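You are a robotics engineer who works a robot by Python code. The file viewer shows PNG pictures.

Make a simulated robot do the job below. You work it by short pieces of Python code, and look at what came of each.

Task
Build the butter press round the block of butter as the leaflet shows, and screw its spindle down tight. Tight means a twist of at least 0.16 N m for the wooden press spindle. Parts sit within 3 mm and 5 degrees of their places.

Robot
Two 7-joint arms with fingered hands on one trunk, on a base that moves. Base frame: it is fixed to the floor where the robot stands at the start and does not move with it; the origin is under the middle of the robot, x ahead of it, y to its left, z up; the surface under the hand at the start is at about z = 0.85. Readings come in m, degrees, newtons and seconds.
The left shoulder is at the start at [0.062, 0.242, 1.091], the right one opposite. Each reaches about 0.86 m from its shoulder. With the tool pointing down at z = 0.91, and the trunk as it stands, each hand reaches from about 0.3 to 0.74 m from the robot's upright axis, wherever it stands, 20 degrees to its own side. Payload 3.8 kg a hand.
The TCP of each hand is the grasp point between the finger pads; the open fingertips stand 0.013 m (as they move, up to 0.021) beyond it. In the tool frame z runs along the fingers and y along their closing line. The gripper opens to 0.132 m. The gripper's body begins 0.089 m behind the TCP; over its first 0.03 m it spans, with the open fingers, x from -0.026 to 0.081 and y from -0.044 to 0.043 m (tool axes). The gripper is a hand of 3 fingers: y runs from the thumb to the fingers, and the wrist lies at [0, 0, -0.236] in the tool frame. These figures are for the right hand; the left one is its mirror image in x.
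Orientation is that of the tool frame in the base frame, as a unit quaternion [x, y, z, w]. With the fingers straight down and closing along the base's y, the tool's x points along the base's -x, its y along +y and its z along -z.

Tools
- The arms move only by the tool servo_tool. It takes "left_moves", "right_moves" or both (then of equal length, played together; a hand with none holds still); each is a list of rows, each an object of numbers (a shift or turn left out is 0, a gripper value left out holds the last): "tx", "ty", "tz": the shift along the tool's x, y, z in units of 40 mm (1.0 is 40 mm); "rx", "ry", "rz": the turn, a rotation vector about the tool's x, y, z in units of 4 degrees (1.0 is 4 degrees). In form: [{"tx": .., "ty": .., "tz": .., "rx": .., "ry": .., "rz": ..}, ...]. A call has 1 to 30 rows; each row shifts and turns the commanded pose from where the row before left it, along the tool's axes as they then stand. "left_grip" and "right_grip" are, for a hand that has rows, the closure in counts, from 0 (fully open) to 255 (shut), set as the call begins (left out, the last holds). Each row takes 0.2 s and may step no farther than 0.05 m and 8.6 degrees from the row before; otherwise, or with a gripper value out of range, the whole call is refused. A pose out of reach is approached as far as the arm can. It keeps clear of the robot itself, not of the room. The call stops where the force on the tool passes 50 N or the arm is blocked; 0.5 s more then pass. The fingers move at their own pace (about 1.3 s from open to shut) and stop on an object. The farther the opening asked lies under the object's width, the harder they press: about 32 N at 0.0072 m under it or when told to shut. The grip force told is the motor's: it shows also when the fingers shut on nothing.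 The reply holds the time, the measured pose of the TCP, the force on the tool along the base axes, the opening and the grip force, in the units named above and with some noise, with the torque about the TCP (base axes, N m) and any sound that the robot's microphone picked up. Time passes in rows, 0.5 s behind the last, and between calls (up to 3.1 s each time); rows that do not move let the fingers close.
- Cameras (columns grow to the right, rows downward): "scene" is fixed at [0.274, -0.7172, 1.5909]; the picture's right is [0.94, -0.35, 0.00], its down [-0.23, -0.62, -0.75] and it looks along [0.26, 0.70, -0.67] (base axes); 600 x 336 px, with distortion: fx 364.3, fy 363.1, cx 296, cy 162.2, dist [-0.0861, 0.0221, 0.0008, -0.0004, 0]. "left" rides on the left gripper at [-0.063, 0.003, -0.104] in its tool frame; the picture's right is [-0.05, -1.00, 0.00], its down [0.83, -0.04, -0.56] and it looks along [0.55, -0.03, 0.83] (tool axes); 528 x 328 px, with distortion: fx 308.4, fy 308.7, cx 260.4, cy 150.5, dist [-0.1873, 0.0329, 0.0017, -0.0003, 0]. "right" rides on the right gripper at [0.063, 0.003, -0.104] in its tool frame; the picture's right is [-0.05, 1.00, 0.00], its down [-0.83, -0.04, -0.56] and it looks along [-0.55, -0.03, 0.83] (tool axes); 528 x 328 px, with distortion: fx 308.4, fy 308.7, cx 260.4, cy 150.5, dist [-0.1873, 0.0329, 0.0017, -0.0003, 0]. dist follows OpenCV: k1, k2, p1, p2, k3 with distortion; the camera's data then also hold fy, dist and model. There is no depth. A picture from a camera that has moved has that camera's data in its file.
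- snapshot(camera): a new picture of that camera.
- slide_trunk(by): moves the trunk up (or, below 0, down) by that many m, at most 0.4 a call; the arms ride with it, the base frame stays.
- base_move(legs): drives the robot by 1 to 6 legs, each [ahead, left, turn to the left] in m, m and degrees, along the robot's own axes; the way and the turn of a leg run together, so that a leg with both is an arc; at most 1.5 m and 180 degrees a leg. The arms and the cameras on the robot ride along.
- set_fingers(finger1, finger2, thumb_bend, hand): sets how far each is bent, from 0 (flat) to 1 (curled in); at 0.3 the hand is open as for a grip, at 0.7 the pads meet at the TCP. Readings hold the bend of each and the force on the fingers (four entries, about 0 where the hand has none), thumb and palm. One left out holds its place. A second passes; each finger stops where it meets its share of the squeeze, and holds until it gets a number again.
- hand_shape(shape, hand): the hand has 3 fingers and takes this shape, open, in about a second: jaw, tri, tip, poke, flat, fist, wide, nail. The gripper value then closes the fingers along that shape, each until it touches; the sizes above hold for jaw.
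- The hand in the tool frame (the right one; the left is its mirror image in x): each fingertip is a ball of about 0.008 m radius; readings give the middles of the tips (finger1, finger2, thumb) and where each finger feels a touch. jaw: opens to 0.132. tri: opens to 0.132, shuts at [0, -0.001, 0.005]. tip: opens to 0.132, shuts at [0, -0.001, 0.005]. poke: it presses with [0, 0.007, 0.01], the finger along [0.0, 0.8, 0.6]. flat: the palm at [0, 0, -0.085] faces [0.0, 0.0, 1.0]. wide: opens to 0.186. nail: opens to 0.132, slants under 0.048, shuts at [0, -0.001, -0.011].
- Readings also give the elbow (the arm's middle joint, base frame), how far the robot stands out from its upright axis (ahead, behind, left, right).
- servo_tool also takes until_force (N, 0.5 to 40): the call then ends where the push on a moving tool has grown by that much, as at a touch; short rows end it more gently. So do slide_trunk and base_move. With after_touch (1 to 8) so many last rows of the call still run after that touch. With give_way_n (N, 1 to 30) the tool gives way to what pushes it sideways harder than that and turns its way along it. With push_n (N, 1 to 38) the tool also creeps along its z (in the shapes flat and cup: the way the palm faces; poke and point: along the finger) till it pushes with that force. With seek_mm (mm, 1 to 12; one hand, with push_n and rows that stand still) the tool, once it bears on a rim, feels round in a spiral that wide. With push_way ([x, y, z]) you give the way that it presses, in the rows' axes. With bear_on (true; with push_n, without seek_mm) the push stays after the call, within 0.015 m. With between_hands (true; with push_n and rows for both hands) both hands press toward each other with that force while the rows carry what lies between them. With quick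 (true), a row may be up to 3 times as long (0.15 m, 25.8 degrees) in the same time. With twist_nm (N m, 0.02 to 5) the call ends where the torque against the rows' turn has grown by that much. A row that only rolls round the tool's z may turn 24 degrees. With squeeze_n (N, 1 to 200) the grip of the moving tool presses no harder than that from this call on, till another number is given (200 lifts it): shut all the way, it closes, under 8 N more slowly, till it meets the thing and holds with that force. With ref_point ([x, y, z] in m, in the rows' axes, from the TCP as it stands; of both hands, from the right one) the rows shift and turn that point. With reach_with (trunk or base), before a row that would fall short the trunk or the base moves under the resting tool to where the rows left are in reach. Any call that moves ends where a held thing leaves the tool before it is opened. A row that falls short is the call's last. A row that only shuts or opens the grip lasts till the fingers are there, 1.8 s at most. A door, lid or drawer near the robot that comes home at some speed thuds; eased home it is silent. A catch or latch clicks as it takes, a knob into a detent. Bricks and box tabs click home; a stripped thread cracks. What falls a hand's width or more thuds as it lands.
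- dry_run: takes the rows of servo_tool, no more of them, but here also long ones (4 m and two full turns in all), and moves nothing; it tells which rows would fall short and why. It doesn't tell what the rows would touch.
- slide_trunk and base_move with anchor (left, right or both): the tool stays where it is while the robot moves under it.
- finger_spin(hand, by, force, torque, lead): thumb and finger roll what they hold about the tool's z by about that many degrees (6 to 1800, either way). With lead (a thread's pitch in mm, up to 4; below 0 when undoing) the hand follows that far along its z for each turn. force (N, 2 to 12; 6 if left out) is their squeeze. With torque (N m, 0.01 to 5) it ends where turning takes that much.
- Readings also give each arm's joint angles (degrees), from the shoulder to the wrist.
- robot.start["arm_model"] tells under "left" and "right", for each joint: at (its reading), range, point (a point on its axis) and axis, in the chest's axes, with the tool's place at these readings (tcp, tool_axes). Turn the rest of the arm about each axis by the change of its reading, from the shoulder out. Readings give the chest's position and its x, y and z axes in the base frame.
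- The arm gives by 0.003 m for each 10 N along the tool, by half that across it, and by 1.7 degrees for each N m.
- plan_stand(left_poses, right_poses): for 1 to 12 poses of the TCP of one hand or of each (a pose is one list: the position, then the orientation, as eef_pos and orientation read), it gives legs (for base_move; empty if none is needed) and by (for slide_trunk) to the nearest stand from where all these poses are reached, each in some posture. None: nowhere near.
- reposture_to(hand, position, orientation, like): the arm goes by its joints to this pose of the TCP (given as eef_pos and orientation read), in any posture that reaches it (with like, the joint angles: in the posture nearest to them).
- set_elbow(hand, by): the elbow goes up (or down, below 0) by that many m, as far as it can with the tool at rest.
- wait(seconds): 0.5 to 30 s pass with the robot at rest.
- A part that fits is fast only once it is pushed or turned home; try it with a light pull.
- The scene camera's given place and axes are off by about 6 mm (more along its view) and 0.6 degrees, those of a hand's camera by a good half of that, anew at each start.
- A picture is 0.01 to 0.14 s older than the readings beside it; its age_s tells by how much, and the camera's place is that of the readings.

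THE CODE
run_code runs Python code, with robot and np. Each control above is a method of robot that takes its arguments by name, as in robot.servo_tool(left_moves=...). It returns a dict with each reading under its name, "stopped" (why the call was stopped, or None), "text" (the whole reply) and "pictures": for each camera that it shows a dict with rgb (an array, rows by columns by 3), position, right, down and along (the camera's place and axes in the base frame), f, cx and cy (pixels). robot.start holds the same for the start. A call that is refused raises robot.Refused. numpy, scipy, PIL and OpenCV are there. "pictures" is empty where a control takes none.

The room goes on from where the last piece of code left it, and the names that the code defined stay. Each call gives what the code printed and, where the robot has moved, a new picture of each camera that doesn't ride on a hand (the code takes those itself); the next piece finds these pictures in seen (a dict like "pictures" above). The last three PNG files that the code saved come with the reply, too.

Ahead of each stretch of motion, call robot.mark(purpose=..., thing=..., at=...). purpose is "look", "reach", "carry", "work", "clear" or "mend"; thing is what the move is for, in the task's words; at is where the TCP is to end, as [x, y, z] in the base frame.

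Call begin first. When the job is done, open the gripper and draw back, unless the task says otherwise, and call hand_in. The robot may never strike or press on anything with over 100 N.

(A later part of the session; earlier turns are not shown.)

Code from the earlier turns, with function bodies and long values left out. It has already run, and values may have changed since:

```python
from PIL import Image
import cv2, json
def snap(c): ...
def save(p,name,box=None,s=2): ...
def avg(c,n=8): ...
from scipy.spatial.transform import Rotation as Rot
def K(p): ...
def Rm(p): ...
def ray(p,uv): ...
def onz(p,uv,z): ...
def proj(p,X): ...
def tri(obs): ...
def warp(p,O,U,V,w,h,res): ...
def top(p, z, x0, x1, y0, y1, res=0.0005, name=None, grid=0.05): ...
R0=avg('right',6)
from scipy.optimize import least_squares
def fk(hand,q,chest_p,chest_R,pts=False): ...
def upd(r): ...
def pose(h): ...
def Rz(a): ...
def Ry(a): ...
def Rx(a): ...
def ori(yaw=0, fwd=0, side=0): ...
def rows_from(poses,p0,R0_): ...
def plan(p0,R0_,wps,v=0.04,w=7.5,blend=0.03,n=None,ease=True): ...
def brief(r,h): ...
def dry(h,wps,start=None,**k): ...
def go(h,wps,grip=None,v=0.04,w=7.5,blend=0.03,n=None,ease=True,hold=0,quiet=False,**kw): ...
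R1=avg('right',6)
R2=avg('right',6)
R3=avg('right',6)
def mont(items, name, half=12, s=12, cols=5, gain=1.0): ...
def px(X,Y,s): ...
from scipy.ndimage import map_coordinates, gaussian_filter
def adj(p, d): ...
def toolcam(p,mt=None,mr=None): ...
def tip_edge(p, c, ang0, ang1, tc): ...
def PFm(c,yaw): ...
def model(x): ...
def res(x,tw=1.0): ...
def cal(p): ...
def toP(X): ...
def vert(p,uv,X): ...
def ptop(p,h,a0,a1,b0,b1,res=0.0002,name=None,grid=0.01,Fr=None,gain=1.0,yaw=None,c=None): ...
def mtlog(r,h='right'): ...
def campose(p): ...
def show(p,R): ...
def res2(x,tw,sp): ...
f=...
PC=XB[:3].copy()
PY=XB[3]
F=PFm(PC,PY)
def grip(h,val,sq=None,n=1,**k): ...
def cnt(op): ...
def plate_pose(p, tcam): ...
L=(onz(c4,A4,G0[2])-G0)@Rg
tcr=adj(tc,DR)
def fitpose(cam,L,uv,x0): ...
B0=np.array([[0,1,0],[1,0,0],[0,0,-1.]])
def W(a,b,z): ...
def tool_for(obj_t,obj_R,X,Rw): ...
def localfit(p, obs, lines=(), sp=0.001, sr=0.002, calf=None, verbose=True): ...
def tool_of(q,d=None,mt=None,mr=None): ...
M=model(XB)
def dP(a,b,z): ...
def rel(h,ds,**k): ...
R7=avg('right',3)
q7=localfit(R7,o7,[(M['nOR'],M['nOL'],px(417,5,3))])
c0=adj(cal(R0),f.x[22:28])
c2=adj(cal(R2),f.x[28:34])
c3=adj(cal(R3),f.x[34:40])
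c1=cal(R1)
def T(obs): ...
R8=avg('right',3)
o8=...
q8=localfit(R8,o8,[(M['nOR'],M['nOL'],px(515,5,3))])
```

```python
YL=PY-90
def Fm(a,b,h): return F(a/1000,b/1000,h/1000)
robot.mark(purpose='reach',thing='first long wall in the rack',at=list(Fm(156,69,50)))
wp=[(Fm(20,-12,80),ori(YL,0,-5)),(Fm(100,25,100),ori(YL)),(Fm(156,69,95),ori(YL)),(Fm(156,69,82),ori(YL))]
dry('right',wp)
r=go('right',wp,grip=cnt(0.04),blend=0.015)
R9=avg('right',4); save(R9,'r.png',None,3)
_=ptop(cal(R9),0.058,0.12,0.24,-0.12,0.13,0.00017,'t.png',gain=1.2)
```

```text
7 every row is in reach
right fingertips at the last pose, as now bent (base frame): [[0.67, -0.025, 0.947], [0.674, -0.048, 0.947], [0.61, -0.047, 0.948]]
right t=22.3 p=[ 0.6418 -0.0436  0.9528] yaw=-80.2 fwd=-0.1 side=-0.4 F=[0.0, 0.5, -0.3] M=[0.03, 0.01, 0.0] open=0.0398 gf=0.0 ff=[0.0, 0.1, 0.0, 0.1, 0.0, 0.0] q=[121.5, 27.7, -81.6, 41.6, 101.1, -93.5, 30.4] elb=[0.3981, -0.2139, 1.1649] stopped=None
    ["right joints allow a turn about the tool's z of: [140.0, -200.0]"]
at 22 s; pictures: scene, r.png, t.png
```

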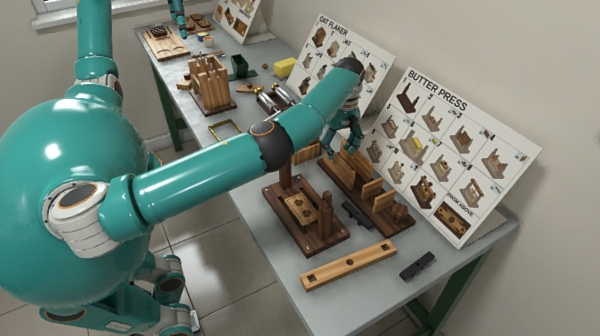

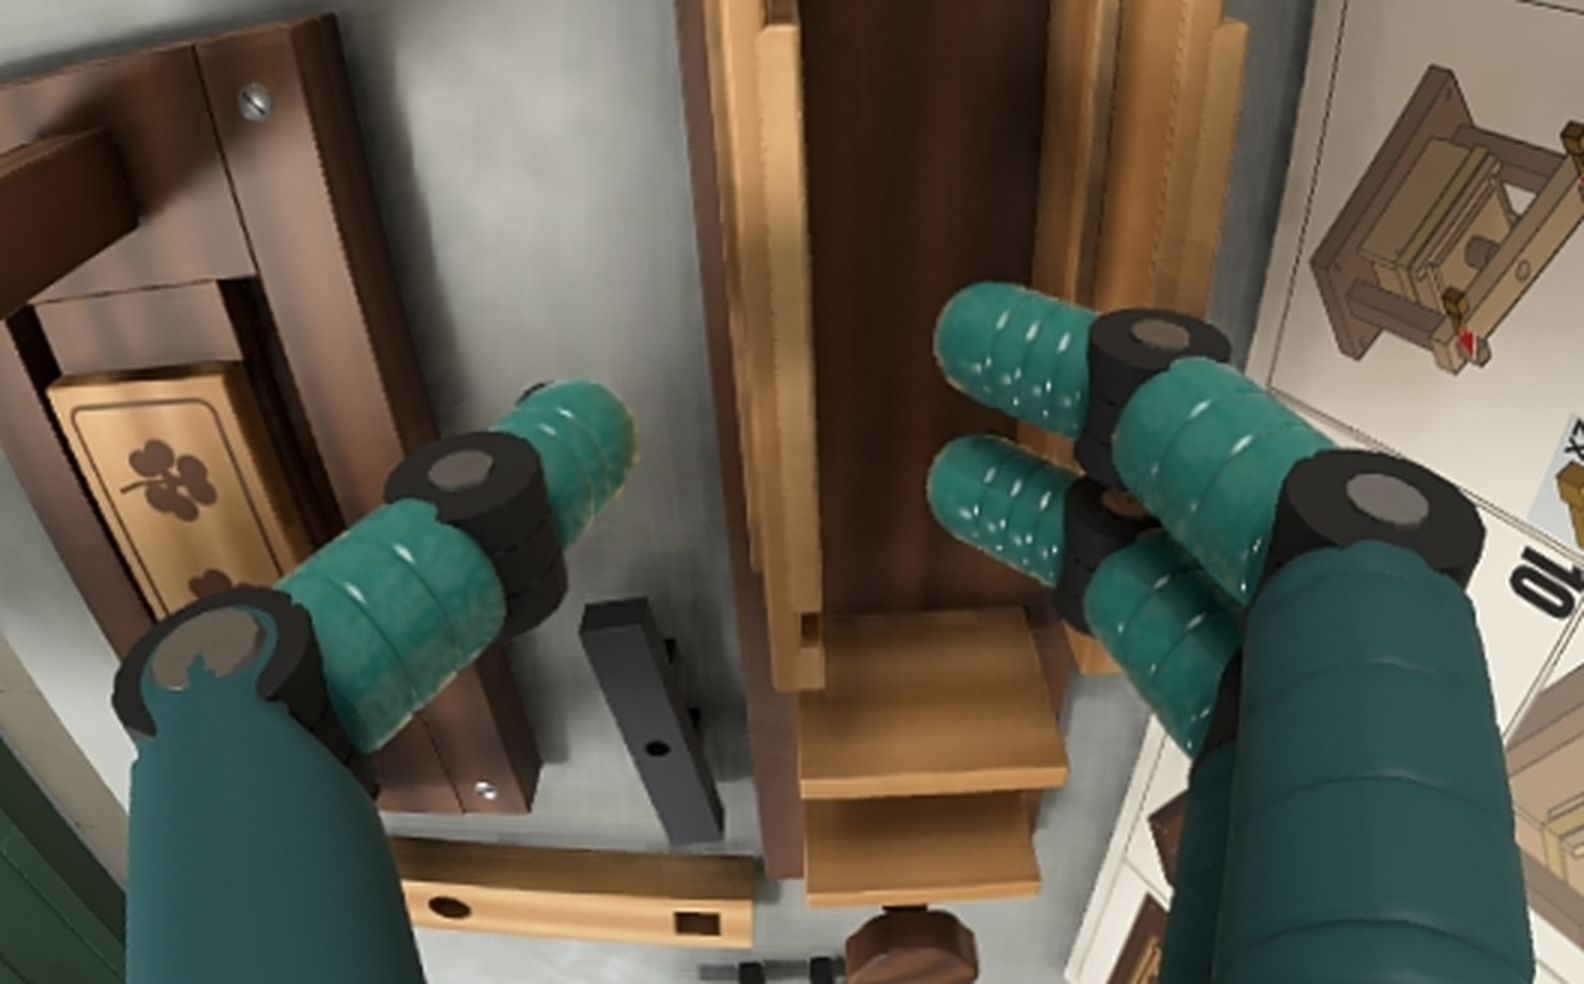

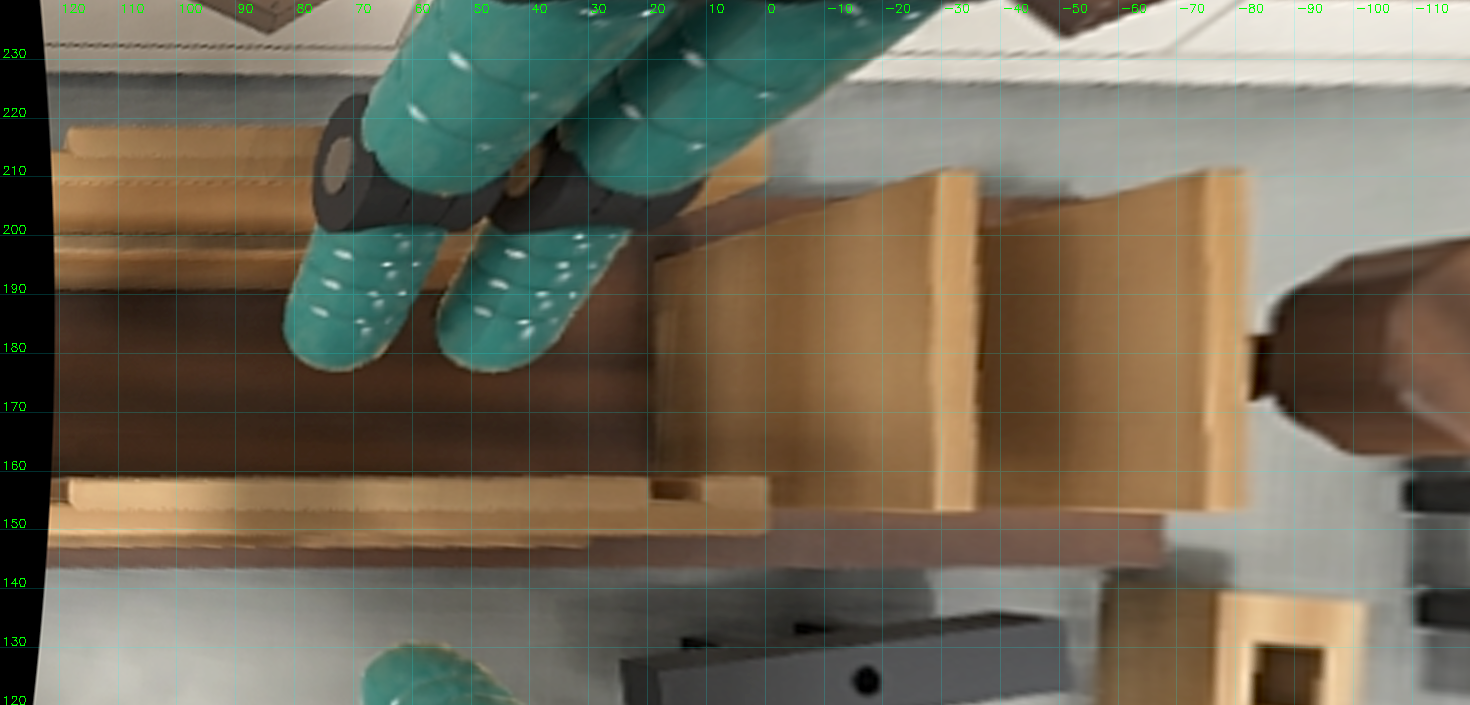

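```python
p,R=tool_of(cal(R9)); print(toP(p)*1000)
d=np.array([154.2,69,50])-toP(p)*1000
r=rel('right',[(dP(d[0],d[1],-12),ori(YL)@R.T),dP(0,0,d[2]+12)],grip=cnt(0.028),v=0.016,blend=0.005)
r=grip('right',255,22)
R10=avg('right',4); save(R10,'r.png',None,3)
```

```text
[155.2921677   68.92093048  79.31704017]
right t=23.4 p=[ 0.6406 -0.0422  0.9218] yaw=-80.2 fwd=0.2 side=-0.0 F=[0.1, -0.8, -0.1] M=[0.03, -0.02, 0.02] open=0.0275 gf=0.1 ff=[0.1, 0.0, 0.0, 0.0, 0.0, 0.1] q=[118.8, 28.6, -81.7, 45.5, 99.4, -90.5, 32.6] elb=[0.3998, -0.2228, 1.1533] stopped=None
    ["right joints allow a turn about the tool's z of: [140.0, -200.0]"]
right t=25.1 p=[ 0.6407 -0.0422  0.9218] yaw=-80.2 fwd=0.2 side=0.1 F=[0.1, -0.2, 0.2] M=[0.0, 0.0, -0.01] open=0.0077 gf=22.1 ff=[9.6, 9.6, 0.1, 0.0, 19.0, 0.0] q=[118.8, 28.6, -81.7, 45.6, 99.4, -90.5, 32.6] elb=[0.3998, -0.2228, 1.1533] stopped=None
    ["right joints allow a turn about the tool's z of: [140.0, -200.0]"]
   tips [[0.0123, 0.012, 0.0051], [-0.012, 0.013, 0.0049], [-0.0005, -0.0085, 0.0028]]
at 25 s; pictures: scene, r.png
```

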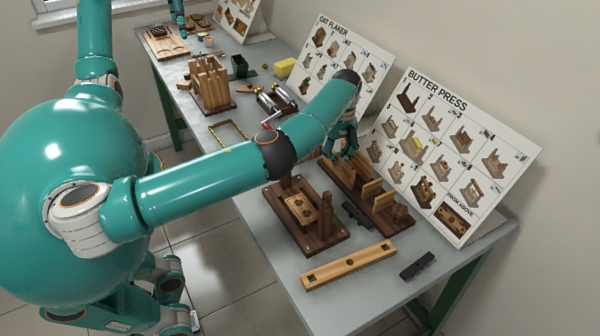

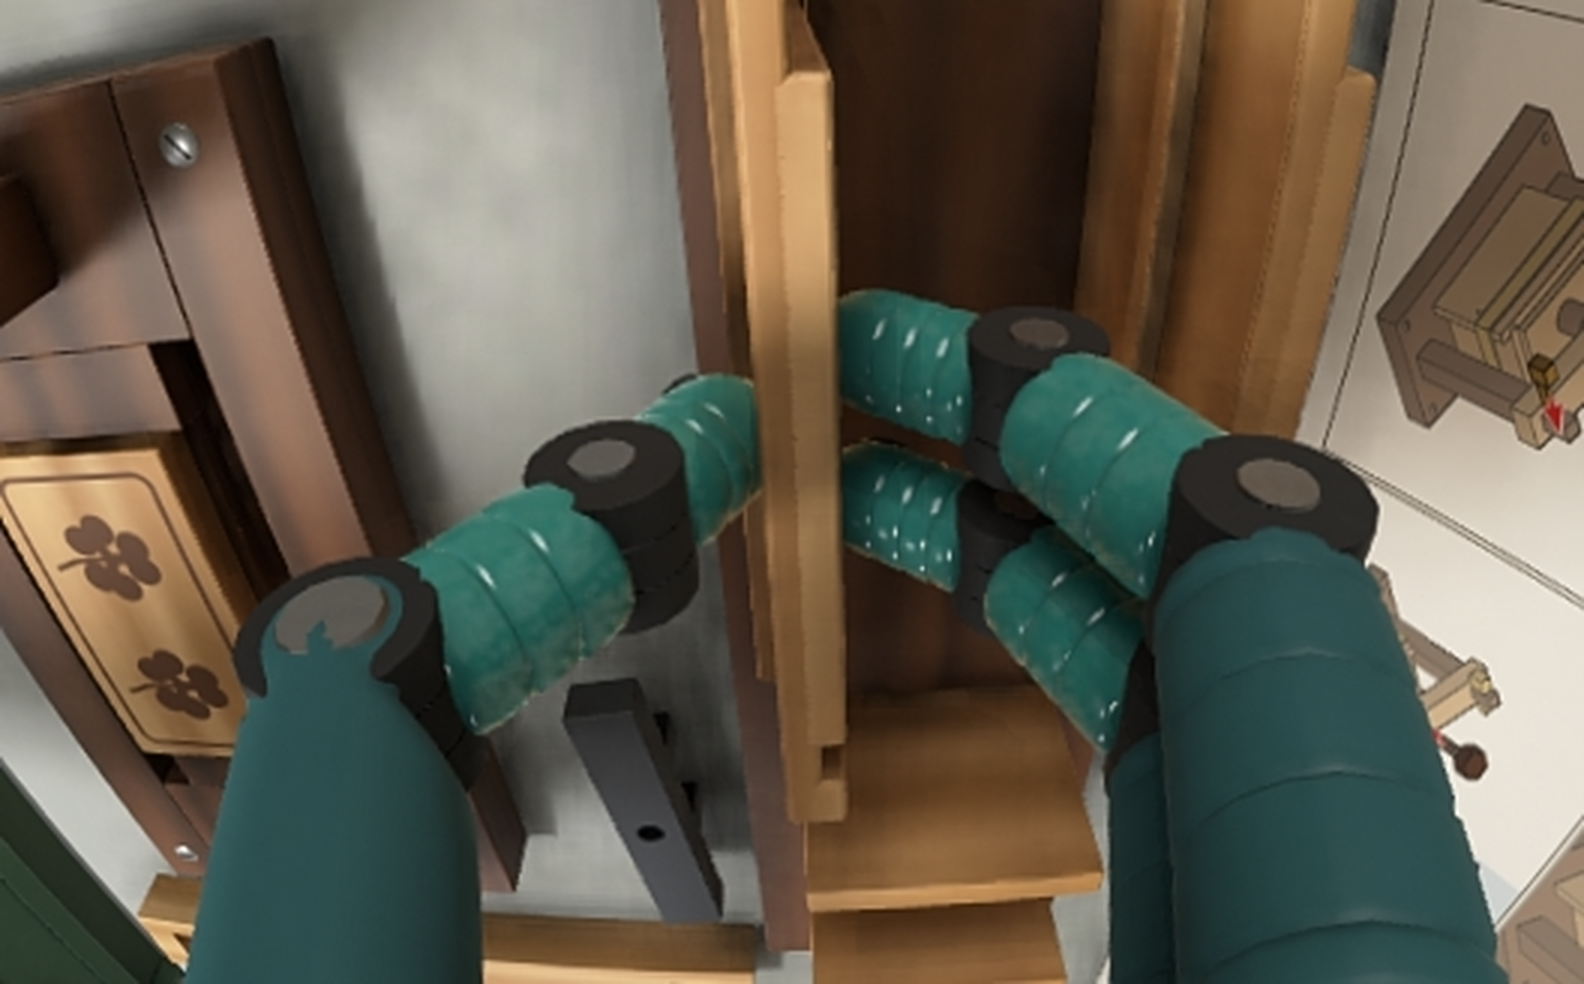

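```python
robot.mark(purpose='carry',thing='first long wall into the near slot',at=list(Fm(-34,0,52)))
r=rel('right',[dP(0,0,30)],v=0.008,until_force=5)
R11=avg('right',4); save(R11,'r.png',None,3); print(r['right_fingertips'])
```

```text
right t=26.8 p=[ 0.6404 -0.042   0.9528] yaw=-80.2 fwd=0.2 side=-0.0 F=[0.3, 0.7, -0.5] M=[0.01, 0.03, 0.0] open=0.0077 gf=22.1 ff=[9.4, 9.5, 0.0, 0.0, 18.8, 0.1] q=[121.2, 28.3, -80.4, 43.4, 99.7, -93.6, 31.6] elb=[0.3962, -0.2132, 1.1656] stopped=None
    ["right joints allow a turn about the tool's z of: [140.0, -200.0]"]
[[0.0123, 0.012, 0.0051], [-0.012, 0.013, 0.0049], [-0.0005, -0.0085, 0.0028]]
at 27 s; pictures: scene, r.png
```

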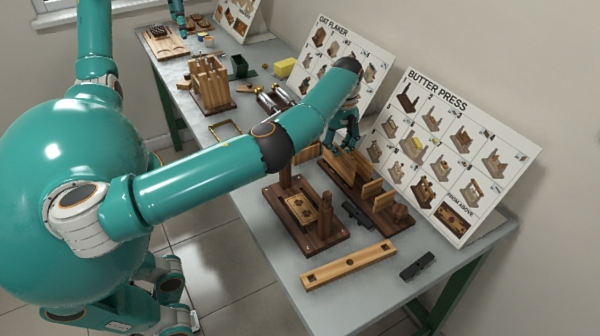

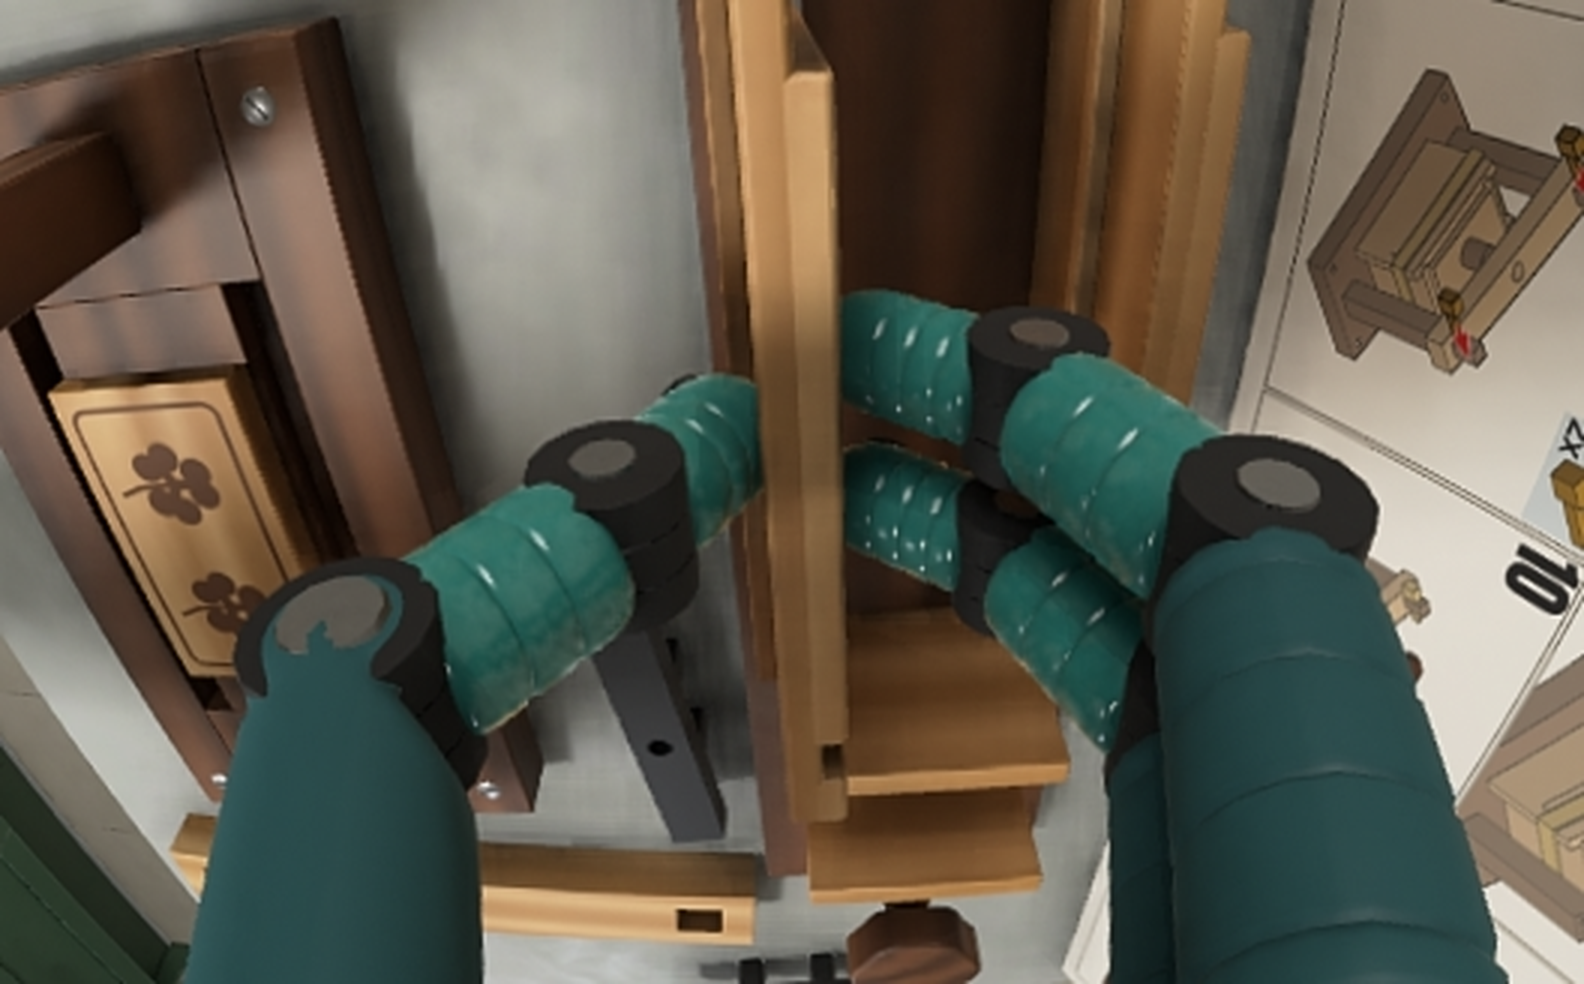

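```python
def crop(p,box,s,name,gain=1.0,step=10):
    x0,y0,x1,y1=box; im=cv2.resize(p['rgb'][y0:y1,x0:x1],None,fx=s,fy=s,interpolation=cv2.INTER_CUBIC); im=np.clip(255*(im/255.)**(1/gain),0,255).astype(np.uint8)
    for u in range(-(-x0//step)*step,x1,step):
        X=int((u-x0+.5)*s); cv2.line(im,(X,0),(X,8),(0,255,0),1); cv2.putText(im,str(u),(X-10,20),0,0.4,(0,255,0),1)
    for v in range(-(-y0//step)*step,y1,step):
        Y=int((v-y0+.5)*s); cv2.line(im,(0,Y),(8,Y),(0,255,0),1); cv2.putText(im,str(v),(10,Y+4),0,0.4,(0,255,0),1)
    if name: Image.fromarray(im).save(name)
    return im
def cp(box,s,X,Y): return (box[0]+(X+.5)/s-.5, box[1]+(Y+.5)/s-.5)
b1=(225,0,295,45); b2=(240,215,310,280)
Image.fromarray(np.vstack([np.hstack([crop(q,b,11,None) for q in (R10,R11)]) for b in (b1,b2)])).save('m.png')
```

```text
at 27 s; pictures: m.png
```

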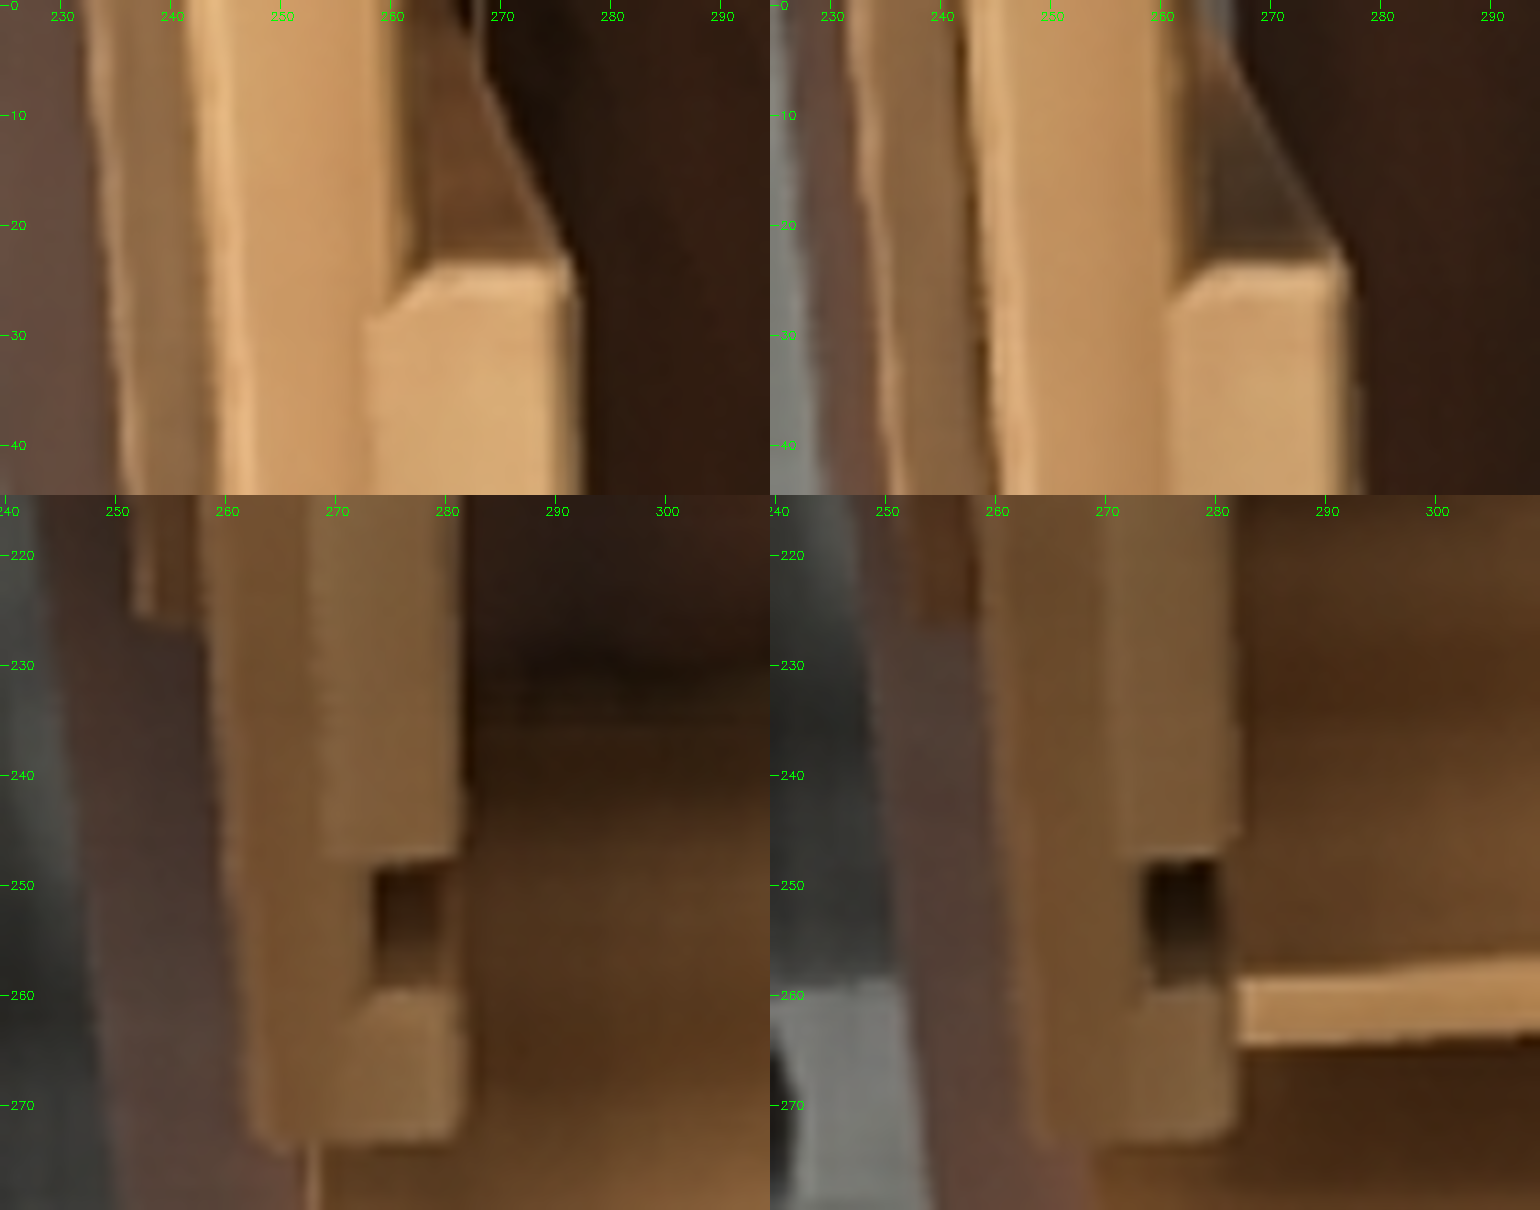

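```python
def fitlines(cam,lines,B,x0,prior=(0.003,0.003,0.002,0.06,0.02,0.03),verbose=True):
    # lines: (A,B in mm of the object, pixel)
    def rs(x):
        R=Rot.from_rotvec(x[3:]).as_matrix()@B; r=[]
        for A_,B_,uv in lines:
            A_=x[:3]+R@np.array(A_)/1000-cam['position']; B_=x[:3]+R@np.array(B_)/1000-cam['position']; n=np.cross(A_,B_); n/=np.linalg.norm(n); r.append(ray(cam,uv)[0]@n*308/0.5)
        return np.r_[r,(x-x0)/np.array(prior)]
    ff=least_squares(rs,x0,x_scale=1e-3)
    if verbose: print((ff.x[:3]*1000).round(2),np.degrees(ff.x[3:]).round(2),'res',(ff.fun[:len(lines)]*.5).round(1))
    return ff.x[:3],Rot.from_rotvec(ff.x[3:]).as_matrix()@B
def wall_lines(vert_,back,front,gL,gR,eR,t=4.9,s=1):
    Ls=[((t,s*49.5,0),(t,s*49.5,-60),u) for u in vert_]
    Ls+=[((t,-60,-.7),(t,60,-.7),u) for u in back]+[((-t,-60,-.7),(-t,60,-.7),u) for u in front]
    Ls+=[((0,s*49.5,-.7),(5,s*49.5,-.7),u) for u in gL]+[((0,-s*49.3,-.3),(5,-s*49.3,-.3),u) for u in gR]+[((0,-s*69,-.3),(5,-s*69,-.3),u) for u in eR]
    return Ls
x0=np.array([0,0.002,-0.008,0,0,0])
wt0,wR0=fitlines(tcr,wall_lines([(276.3,22),(268.3,6.5)],[(277.4,44),(281.8,240),(282,268)],[(241.5,2),(245.2,44),(257.8,218),(262.3,270)],[(270,22.7)],[(277,247.8)],[(272,273.5)]),B0,x0)
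wt,wR=fitlines(tcr,wall_lines([(276.6,21.5),(265.8,3.5)],[(278.3,44),(282,240),(282.3,268)],[(242.3,2),(246,44),(258.3,218),(263,270)],[(270,22.7)],[(277,247.8)],[(272,273.3)]),B0,x0)
for q,t_,R_ in ((R10,wt0,wR0),(R11,wt,wR)):
    p,R=tool_of(cal(q)); print(toP(p+R@t_)*1000, toP(p+R@(t_+R_@[0,0,-0.07]))*1000, Rot.from_matrix(Rz(PY).T@R@R_).as_euler('ZYX',degrees=True))
# slot depth from the earlier picture
a=M['fOR']; print(toP(vert(q7,px(997,645,3),a))*1000); print(toP(vert(c3,px(606,930,3),M['nOR']))*1000)
print(toP(onz(c2,px(1150,500,3),0.93)),toP(vert(c2,px(1087,390,3),Fm(149,138.5,0)))*1000)
```

```text
[-0.77  1.41 -8.53] [ 1.76 -0.44 -0.2 ] res [-0.1 -0.   0.1  0.3  0.1 -0.3  0.3 -0.4 -0.1  0.  -0.3  0.2]
[-0.79  1.64 -8.54] [ 2.51 -0.36 -0.18] res [-0.2 -0.   0.3  0.   0.1 -0.3  0.3 -0.4  0.2 -0.1 -0.2  0.1]
[154.78982155  67.31590707  58.59630189] [152.77412971  66.59716344 -11.37436455] [ 0.12796176  1.65445913 -0.58405133]
[155.06890772  69.70526515  88.94287023] [151.98324081  69.17634685  19.01582697] [ 0.07095103  2.52913615 -0.43255276]
[ 38.78486629 -69.76522521  -8.86708912]
[-33.42529519 -69.28989676  -9.37481323]
[0.15975943 0.1403205  0.05810955] [149.09562729 140.43854751  -2.42479048]
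at 27 s; pictures: none, as the robot has not moved
```

```python
pT,RT=tool_for(wt,wR,Fm(-36.5,0,83),Rz(PY)); show(pT,RT); print(toP(pT)*1000)
r=go('right',[(Fm(125,55,88),ori(YL)),(Fm(60,0,90),RT),(pT+[0,0,0.012],RT),(pT,RT)],v=0.035,blend=0.012)
R12=avg('right',4); save(R12,'r.png',None,3); print(r['right_fingertips'])
```

```text
[ 0.4632 -0.1426  0.9463] yaw -80.32 fwd -0.36 side 2.51
[-37.76263709   0.84796181  74.40095092]
right t=29.0 p=[ 0.4645 -0.1437  0.9446] yaw=-80.2 fwd=-0.1 side=2.6 F=[0.2, -0.1, -0.4] M=[0.01, 0.02, 0.02] open=0.0079 gf=21.5 ff=[9.4, 9.6, 0.0, 0.0, 19.1, 0.0] q=[118.5, 67.4, -80.7, 113.6, 101.8, -84.6, 62.1] elb=[0.3285, -0.4189, 1.1907] stopped=None
    ["right joints allow a turn about the tool's z of: [110.0, -230.0]"]
[[0.011, 0.0116, 0.0045], [-0.0122, 0.0119, 0.0041], [-0.0005, -0.0085, 0.0028]]
at 29 s; pictures: scene, r.png
```

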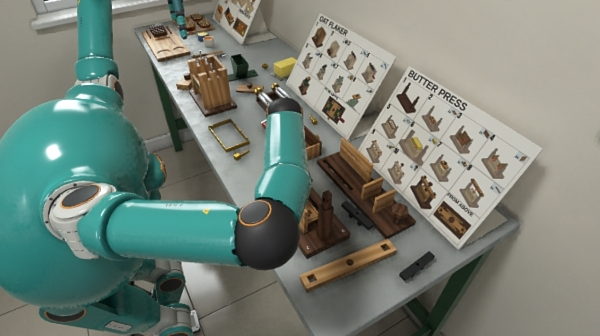

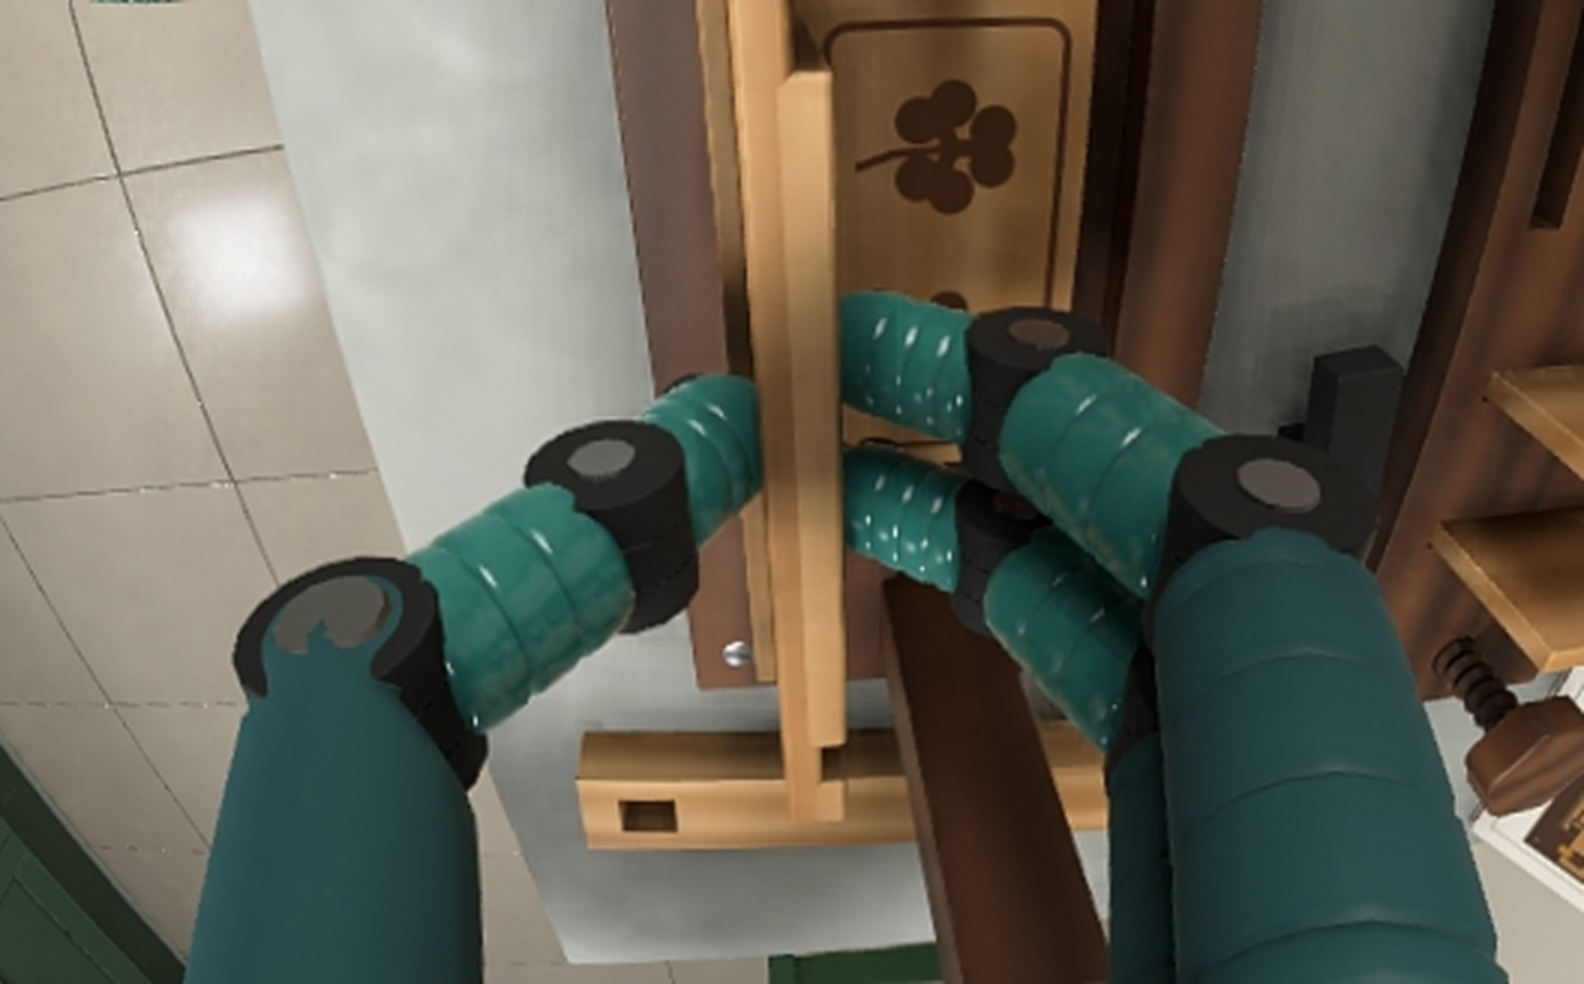

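```python
def edge_pts(p,cam,A,B,n=8,rng=3.0,t0=0.0,t1=1.0,sign=0,ch=None):
    # sub-pixel edge points near the projected segment A-B
    im=p['rgb'].astype(float); out=[]
    for t in np.linspace(t0,t1,n):
        X=A+(B-A)*t; u=proj(cam,X)[0]; u2=proj(cam,X+(B-A)/np.linalg.norm(B-A)*0.001)[0]; d=(u2-u)/np.linalg.norm(u2-u); nn=np.array([-d[1],d[0]])
        if not(3<u[0]<im.shape[1]-4 and 2<u[1]<im.shape[0]-3): continue
        s=np.arange(-rng-1,rng+1.01,0.1)
        pr=np.array([np.mean([map_coordinates(im[...,c],[u[1]+s*nn[1]+k*d[1],u[0]+s*nn[0]+k*d[0]],order=1,mode='nearest') for k in (-1.5,-.5,.5,1.5)],0) for c in range(3)])
        g=np.gradient(gaussian_filter(pr,(0,4)),axis=1); g=np.linalg.norm(g,axis=0) if sign==0 else sign*g.sum(0)
        i=10+np.argmax(g[10:-10]); out.append(u+s[i]*nn)
    return np.array(out)
def meas(p,cam,A,B,h,**k):
    e=edge_pts(p,cam,Fm(*A,h),Fm(*B,h),**k); X=toP(onz(cam,e,PC[2]+h/1000))*1000; return X
for p,q in ((R7,q7),(R8,q8)):
    print('front',meas(p,q,(-61,-115),(-61,-85),0,n=3)[:,0].round(1),meas(p,q,(-61,-15),(-61,25),0,n=3)[:,0].round(1),'back',meas(p,q,(61,-115),(61,-85),0,n=3)[:,0].round(1),meas(p,q,(61,-5),(61,25),0,n=3)[:,0].round(1),'end',meas(p,q,(-55,-120.5),(-25,-120.5),0,n=3)[:,1].round(1),meas(p,q,(55,-120.5),(25,-120.5),0,n=3)[:,1].round(1))
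A8=[px(639,131,3),px(668,369,3),px(748,22,3),px(757,192,3),px(835,131,3),px(763,288,3),px(772,423,3),px(840,380,3)]
CL=onz(q8,A8,PC[2]+0.006); print((toP(CL)*1000).round(1))
print((L*1000).round(1))
```

```text
front [-61.2 -60.9 -60.9] [-60.9 -60.9 -60.8] back [61.4 61.5 61.4] [59.8 61.3 60.7] end [-120.4 -120.4 -120.4] [-120.5 -121.2 -121. ]
front [-61.1 -61.1 -58.7] [-60.7 -60.9 -60.8] back [61.2 61.4 61.4] [61.4 61.6 60.9] end [-120.6 -120.2 -121.2] [-120.5 -120.5 -121.7]
[[-19.3  17.9   6. ]
 [-19.6 -22.9   6. ]
 [ -1.3  33.1   6. ]
 [ -1.8   7.9   6. ]
 [ 10.4  17.1   6. ]
 [ -2.   -7.9   6. ]
 [ -2.1 -33.1   6. ]
 [ 10.  -24.4   6. ]]
[[-16.6  17.6   0. ]
 [-16.9 -23.8   0. ]
 [-26.9 -49.    0. ]
 [ 26.9 -49.    0. ]
 [  1.4  32.9   0. ]
 [  0.7   7.6   0. ]
 [ 13.2  17.1   0. ]
 [  1.1  -8.6   0. ]
 [  0.8 -33.9   0. ]
 [ 13.1 -23.8   0. ]]
at 29 s; pictures: none, as the robot has not moved
```

```python
def auto_lines(p,cam,segs,rng=4):
    out=[]
    for A,B,n in segs:
        A=Fm(*A);B=Fm(*B)
        for u in edge_pts(p,cam,A,B,n=n,rng=rng): out.append((A,B,u))
    return out
def draw(p,cam,segs,name,s=3,pts=(),gain=1.3,box=None):
    im=cv2.resize(p['rgb'],None,fx=s,fy=s,interpolation=cv2.INTER_CUBIC); im=np.clip(255*(im/255.)**(1/gain),0,255).astype(np.uint8)
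    for A,B in segs:
        u=proj(cam,np.linspace(A,B,24))
        for a in u:
            if a[0]>-1e3: cv2.circle(im,(int(round((a[0]+.5)*s-.5)),int(round((a[1]+.5)*s-.5))),1,(0,255,0),-1)
    for a in pts: cv2.circle(im,(int(round((a[0]+.5)*s-.5)),int(round((a[1]+.5)*s-.5))),2,(255,0,0),-1)
    if box: im=im[box[1]*s:box[3]*s,box[0]*s:box[2]*s]
    Image.fromarray(im).save(name)
def rect(a,b,h,a0=0,b0=0):
    c=[Fm(a0-a,b0-b,h),Fm(a0-a,b0+b,h),Fm(a0+a,b0+b,h),Fm(a0+a,b0-b,h)]; return [(c[i],c[(i+1)%4]) for i in range(4)]
BASE=rect(61.1,120.7,0)+rect(5.3,69.8,0,32.9)+rect(5.3,69.8,0,-32.9)+rect(12,12,0,0,-96.6)+rect(12,12,0,0,96.6)
ls=auto_lines(R12,cal(R12),[((-61.1,50,0),(-61.1,-25,0),5),((-61.1,-100,0),(-61.1,-116,0),2),((61.1,45,0),(61.1,-35,0),4),((-57,-120.7,0),(-49,-120.7,0),2),((-24,-120.7,0),(-18,-120.7,0),2)])
ls+=[(Fm(-10,33.1,6),Fm(10,33.1,6),px(955,80,3)),(Fm(-10,7.9,6),Fm(10,7.9,6),px(948,214,3))]
q12=localfit(R12,[(M['sNR'],px(737,654,3)),(CL[0],px(857,167,3))],ls)
draw(R12,q12,BASE,'m.png',pts=[l[2] for l in ls])
def objP(q,t_,R_,H=70):
    p,R=tool_of(q); print('top',(toP(p+R@t_)*1000).round(1),'foot',(toP(p+R@(t_+R_@[0,0,-H/1000]))*1000).round(1),'ypr',Rot.from_matrix(Rz(PY).T@R@R_).as_euler('ZYX',degrees=True).round(2)); return p,R
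objP(cal(R12),wt,wR); _=objP(q12,wt,wR)
Image.fromarray(np.vstack([np.hstack([crop(q,b,11,None) for q in (R11,R12)]) for b in (b1,b2)])).save('m2.png')
```

```text
cam shift (press axes, mm) [ 1.86 -0.38 -0.85] rot [0.06 0.06 0.02] res [-0.5  0.4 -1.7  0.   0.   0.2  0.   0.4  0.1  0.2  0.1  0.   0.2  0.1
 -0.1  0.1  0.5  0.3 -0.  -0.2]
top [-36.1  -0.6  80.1] foot [-36.1  -0.7  10.1] ypr [ 0.15  0.01 -0.12]
top [-34.1  -0.9  79.2] foot [-34.1  -0.9   9.2] ypr [ 0.17 -0.05 -0.07]
at 29 s; pictures: m.png, m2.png
```

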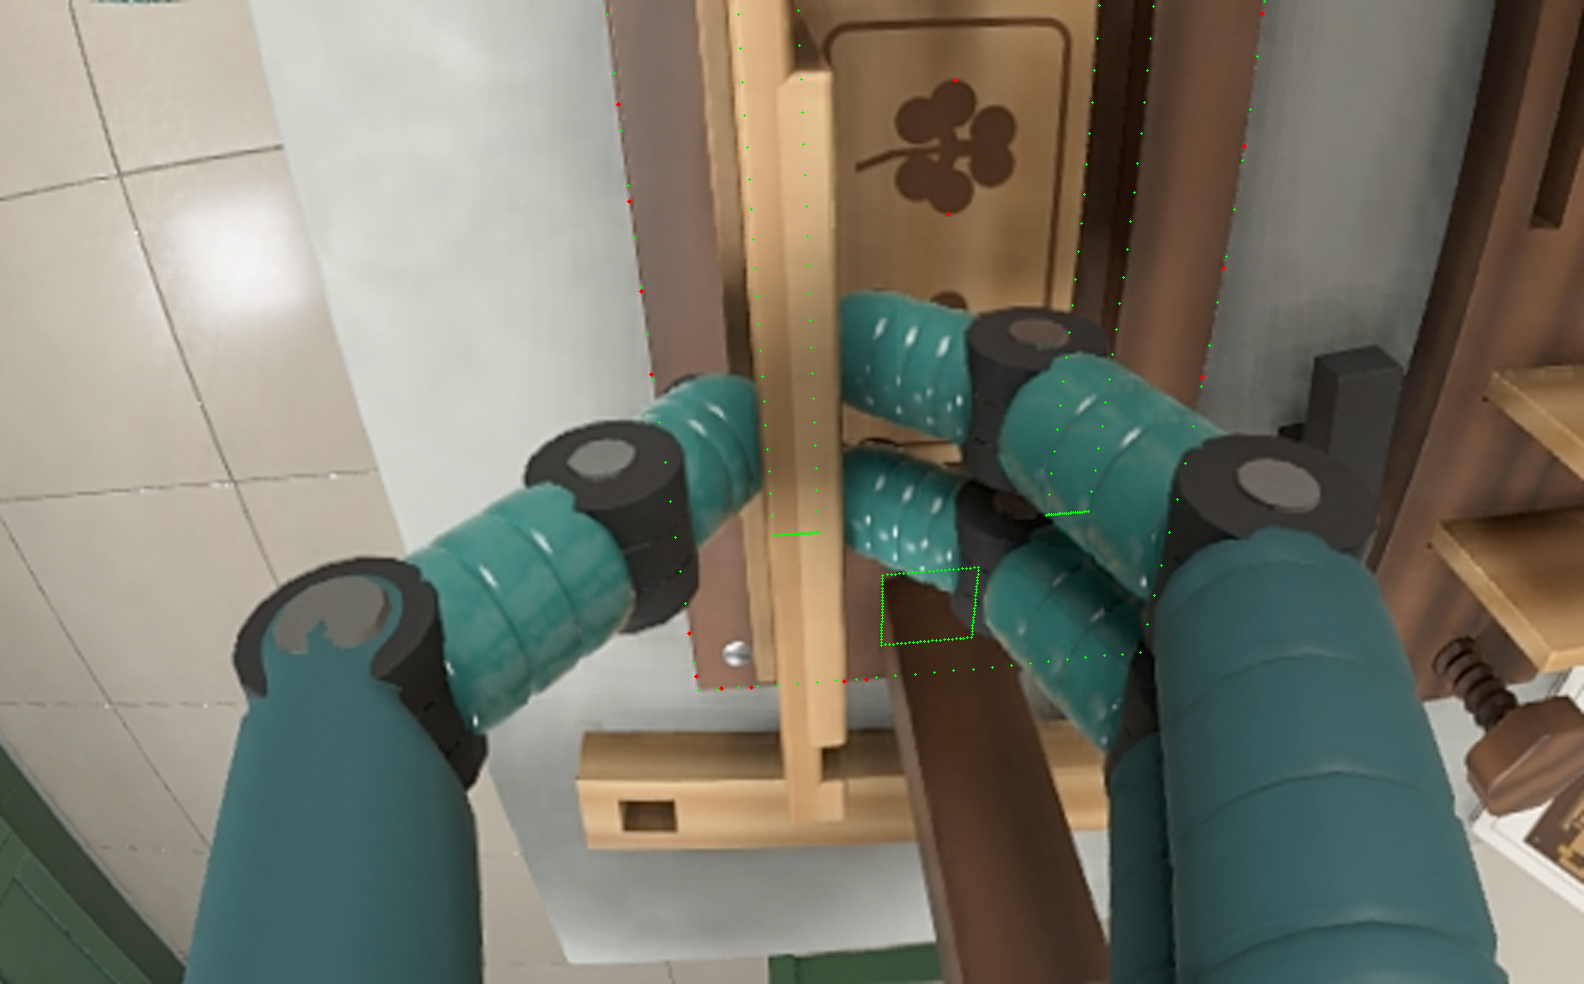

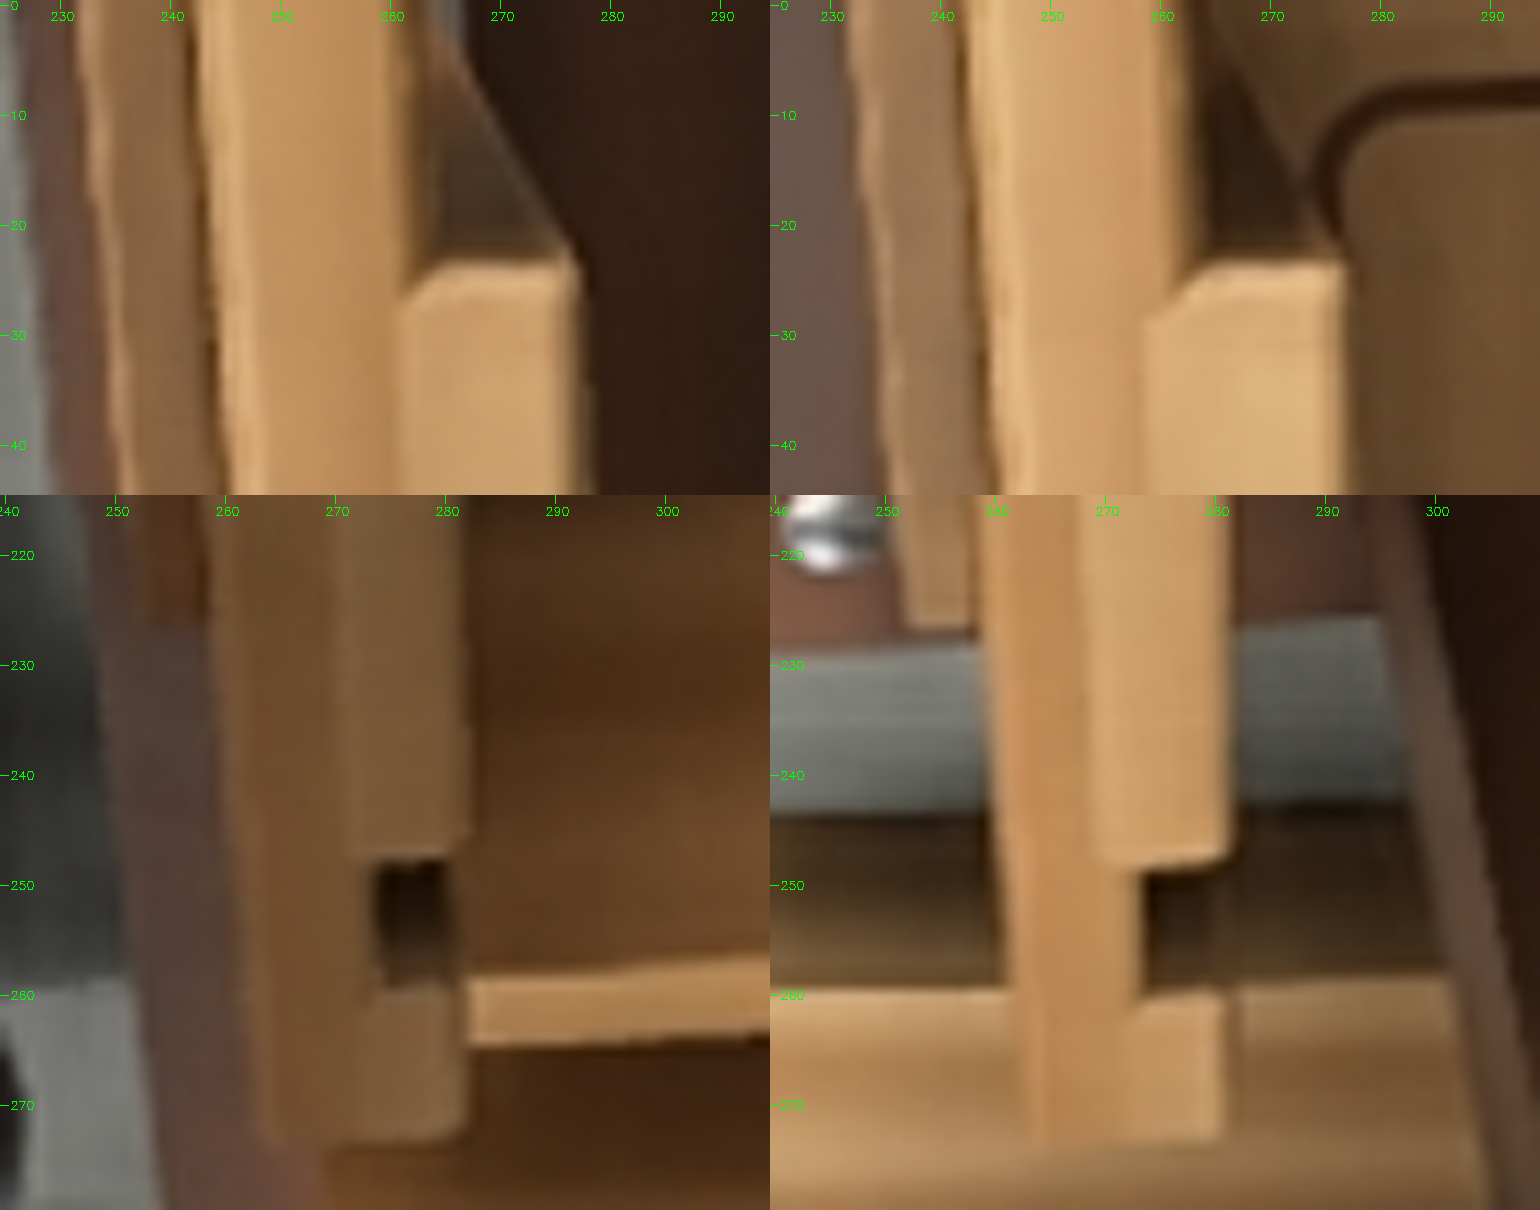

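```python
r=rel('right',[(dP(-2.0,0.9,-2),Rz(-0.15)),dP(0,0,-12)],v=0.002,blend=0,ease=False,until_force=2.5)
R13=avg('right',4)
def loc13(Rk,scr,extra=()):
    ls=auto_lines(Rk,cal(Rk),[((-61.1,45,0),(-61.1,-20,0),5),((-61.1,-100,0),(-61.1,-116,0),2),((61.1,40,0),(61.1,-25,0),4),((-57,-120.7,0),(-49,-120.7,0),2),((-24,-120.7,0),(-18,-120.7,0),2)],rng=4.5)
    q=localfit(Rk,scr,ls+list(extra)); draw(Rk,q,BASE,'m.png',pts=[l[2] for l in ls]); return q
q13=loc13(R13,[]); _=objP(q13,wt,wR)
```

```text
right t=30.4 p=[ 0.462  -0.1421  0.9419] yaw=-80.2 fwd=-0.2 side=2.7 F=[0.3, -0.3, -1.1] M=[-0.02, -0.05, -0.02] open=0.008 gf=22.3 ff=[9.9, 9.9, 0.0, 0.0, 19.3, 0.0] q=[118.2, 67.4, -80.7, 114.0, 101.4, -84.4, 62.4] elb=[0.3298, -0.4202, 1.1923] stopped=stopped in row 4 (right hand): the force on the tool changed by as much as was asked; the commanded pose now lies on the row's line, as far along as the tool got
    ["right joints allow a turn about the tool's z of: [110.0, -230.0]", "stopped in row 4 (right hand): the force on the tool changed by as much as was asked; the commanded pose now lies on the row's line, as far along as the tool got"]
cam shift (press axes, mm) [ 2.16  0.21 -0.71] rot [ 0.04  0.14 -0.14] res [-0.6 -0.1  0.   0.1  0.2  0.2  0.4 -0.  -0.1 -0.1  0.1  0.1 -0.2  0.1
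  0.1]
top [-35.9   0.1  76.8] foot [-35.6   0.1   6.8] ypr [ 0.14 -0.17 -0.01]
at 30 s; pictures: scene, m.png
```

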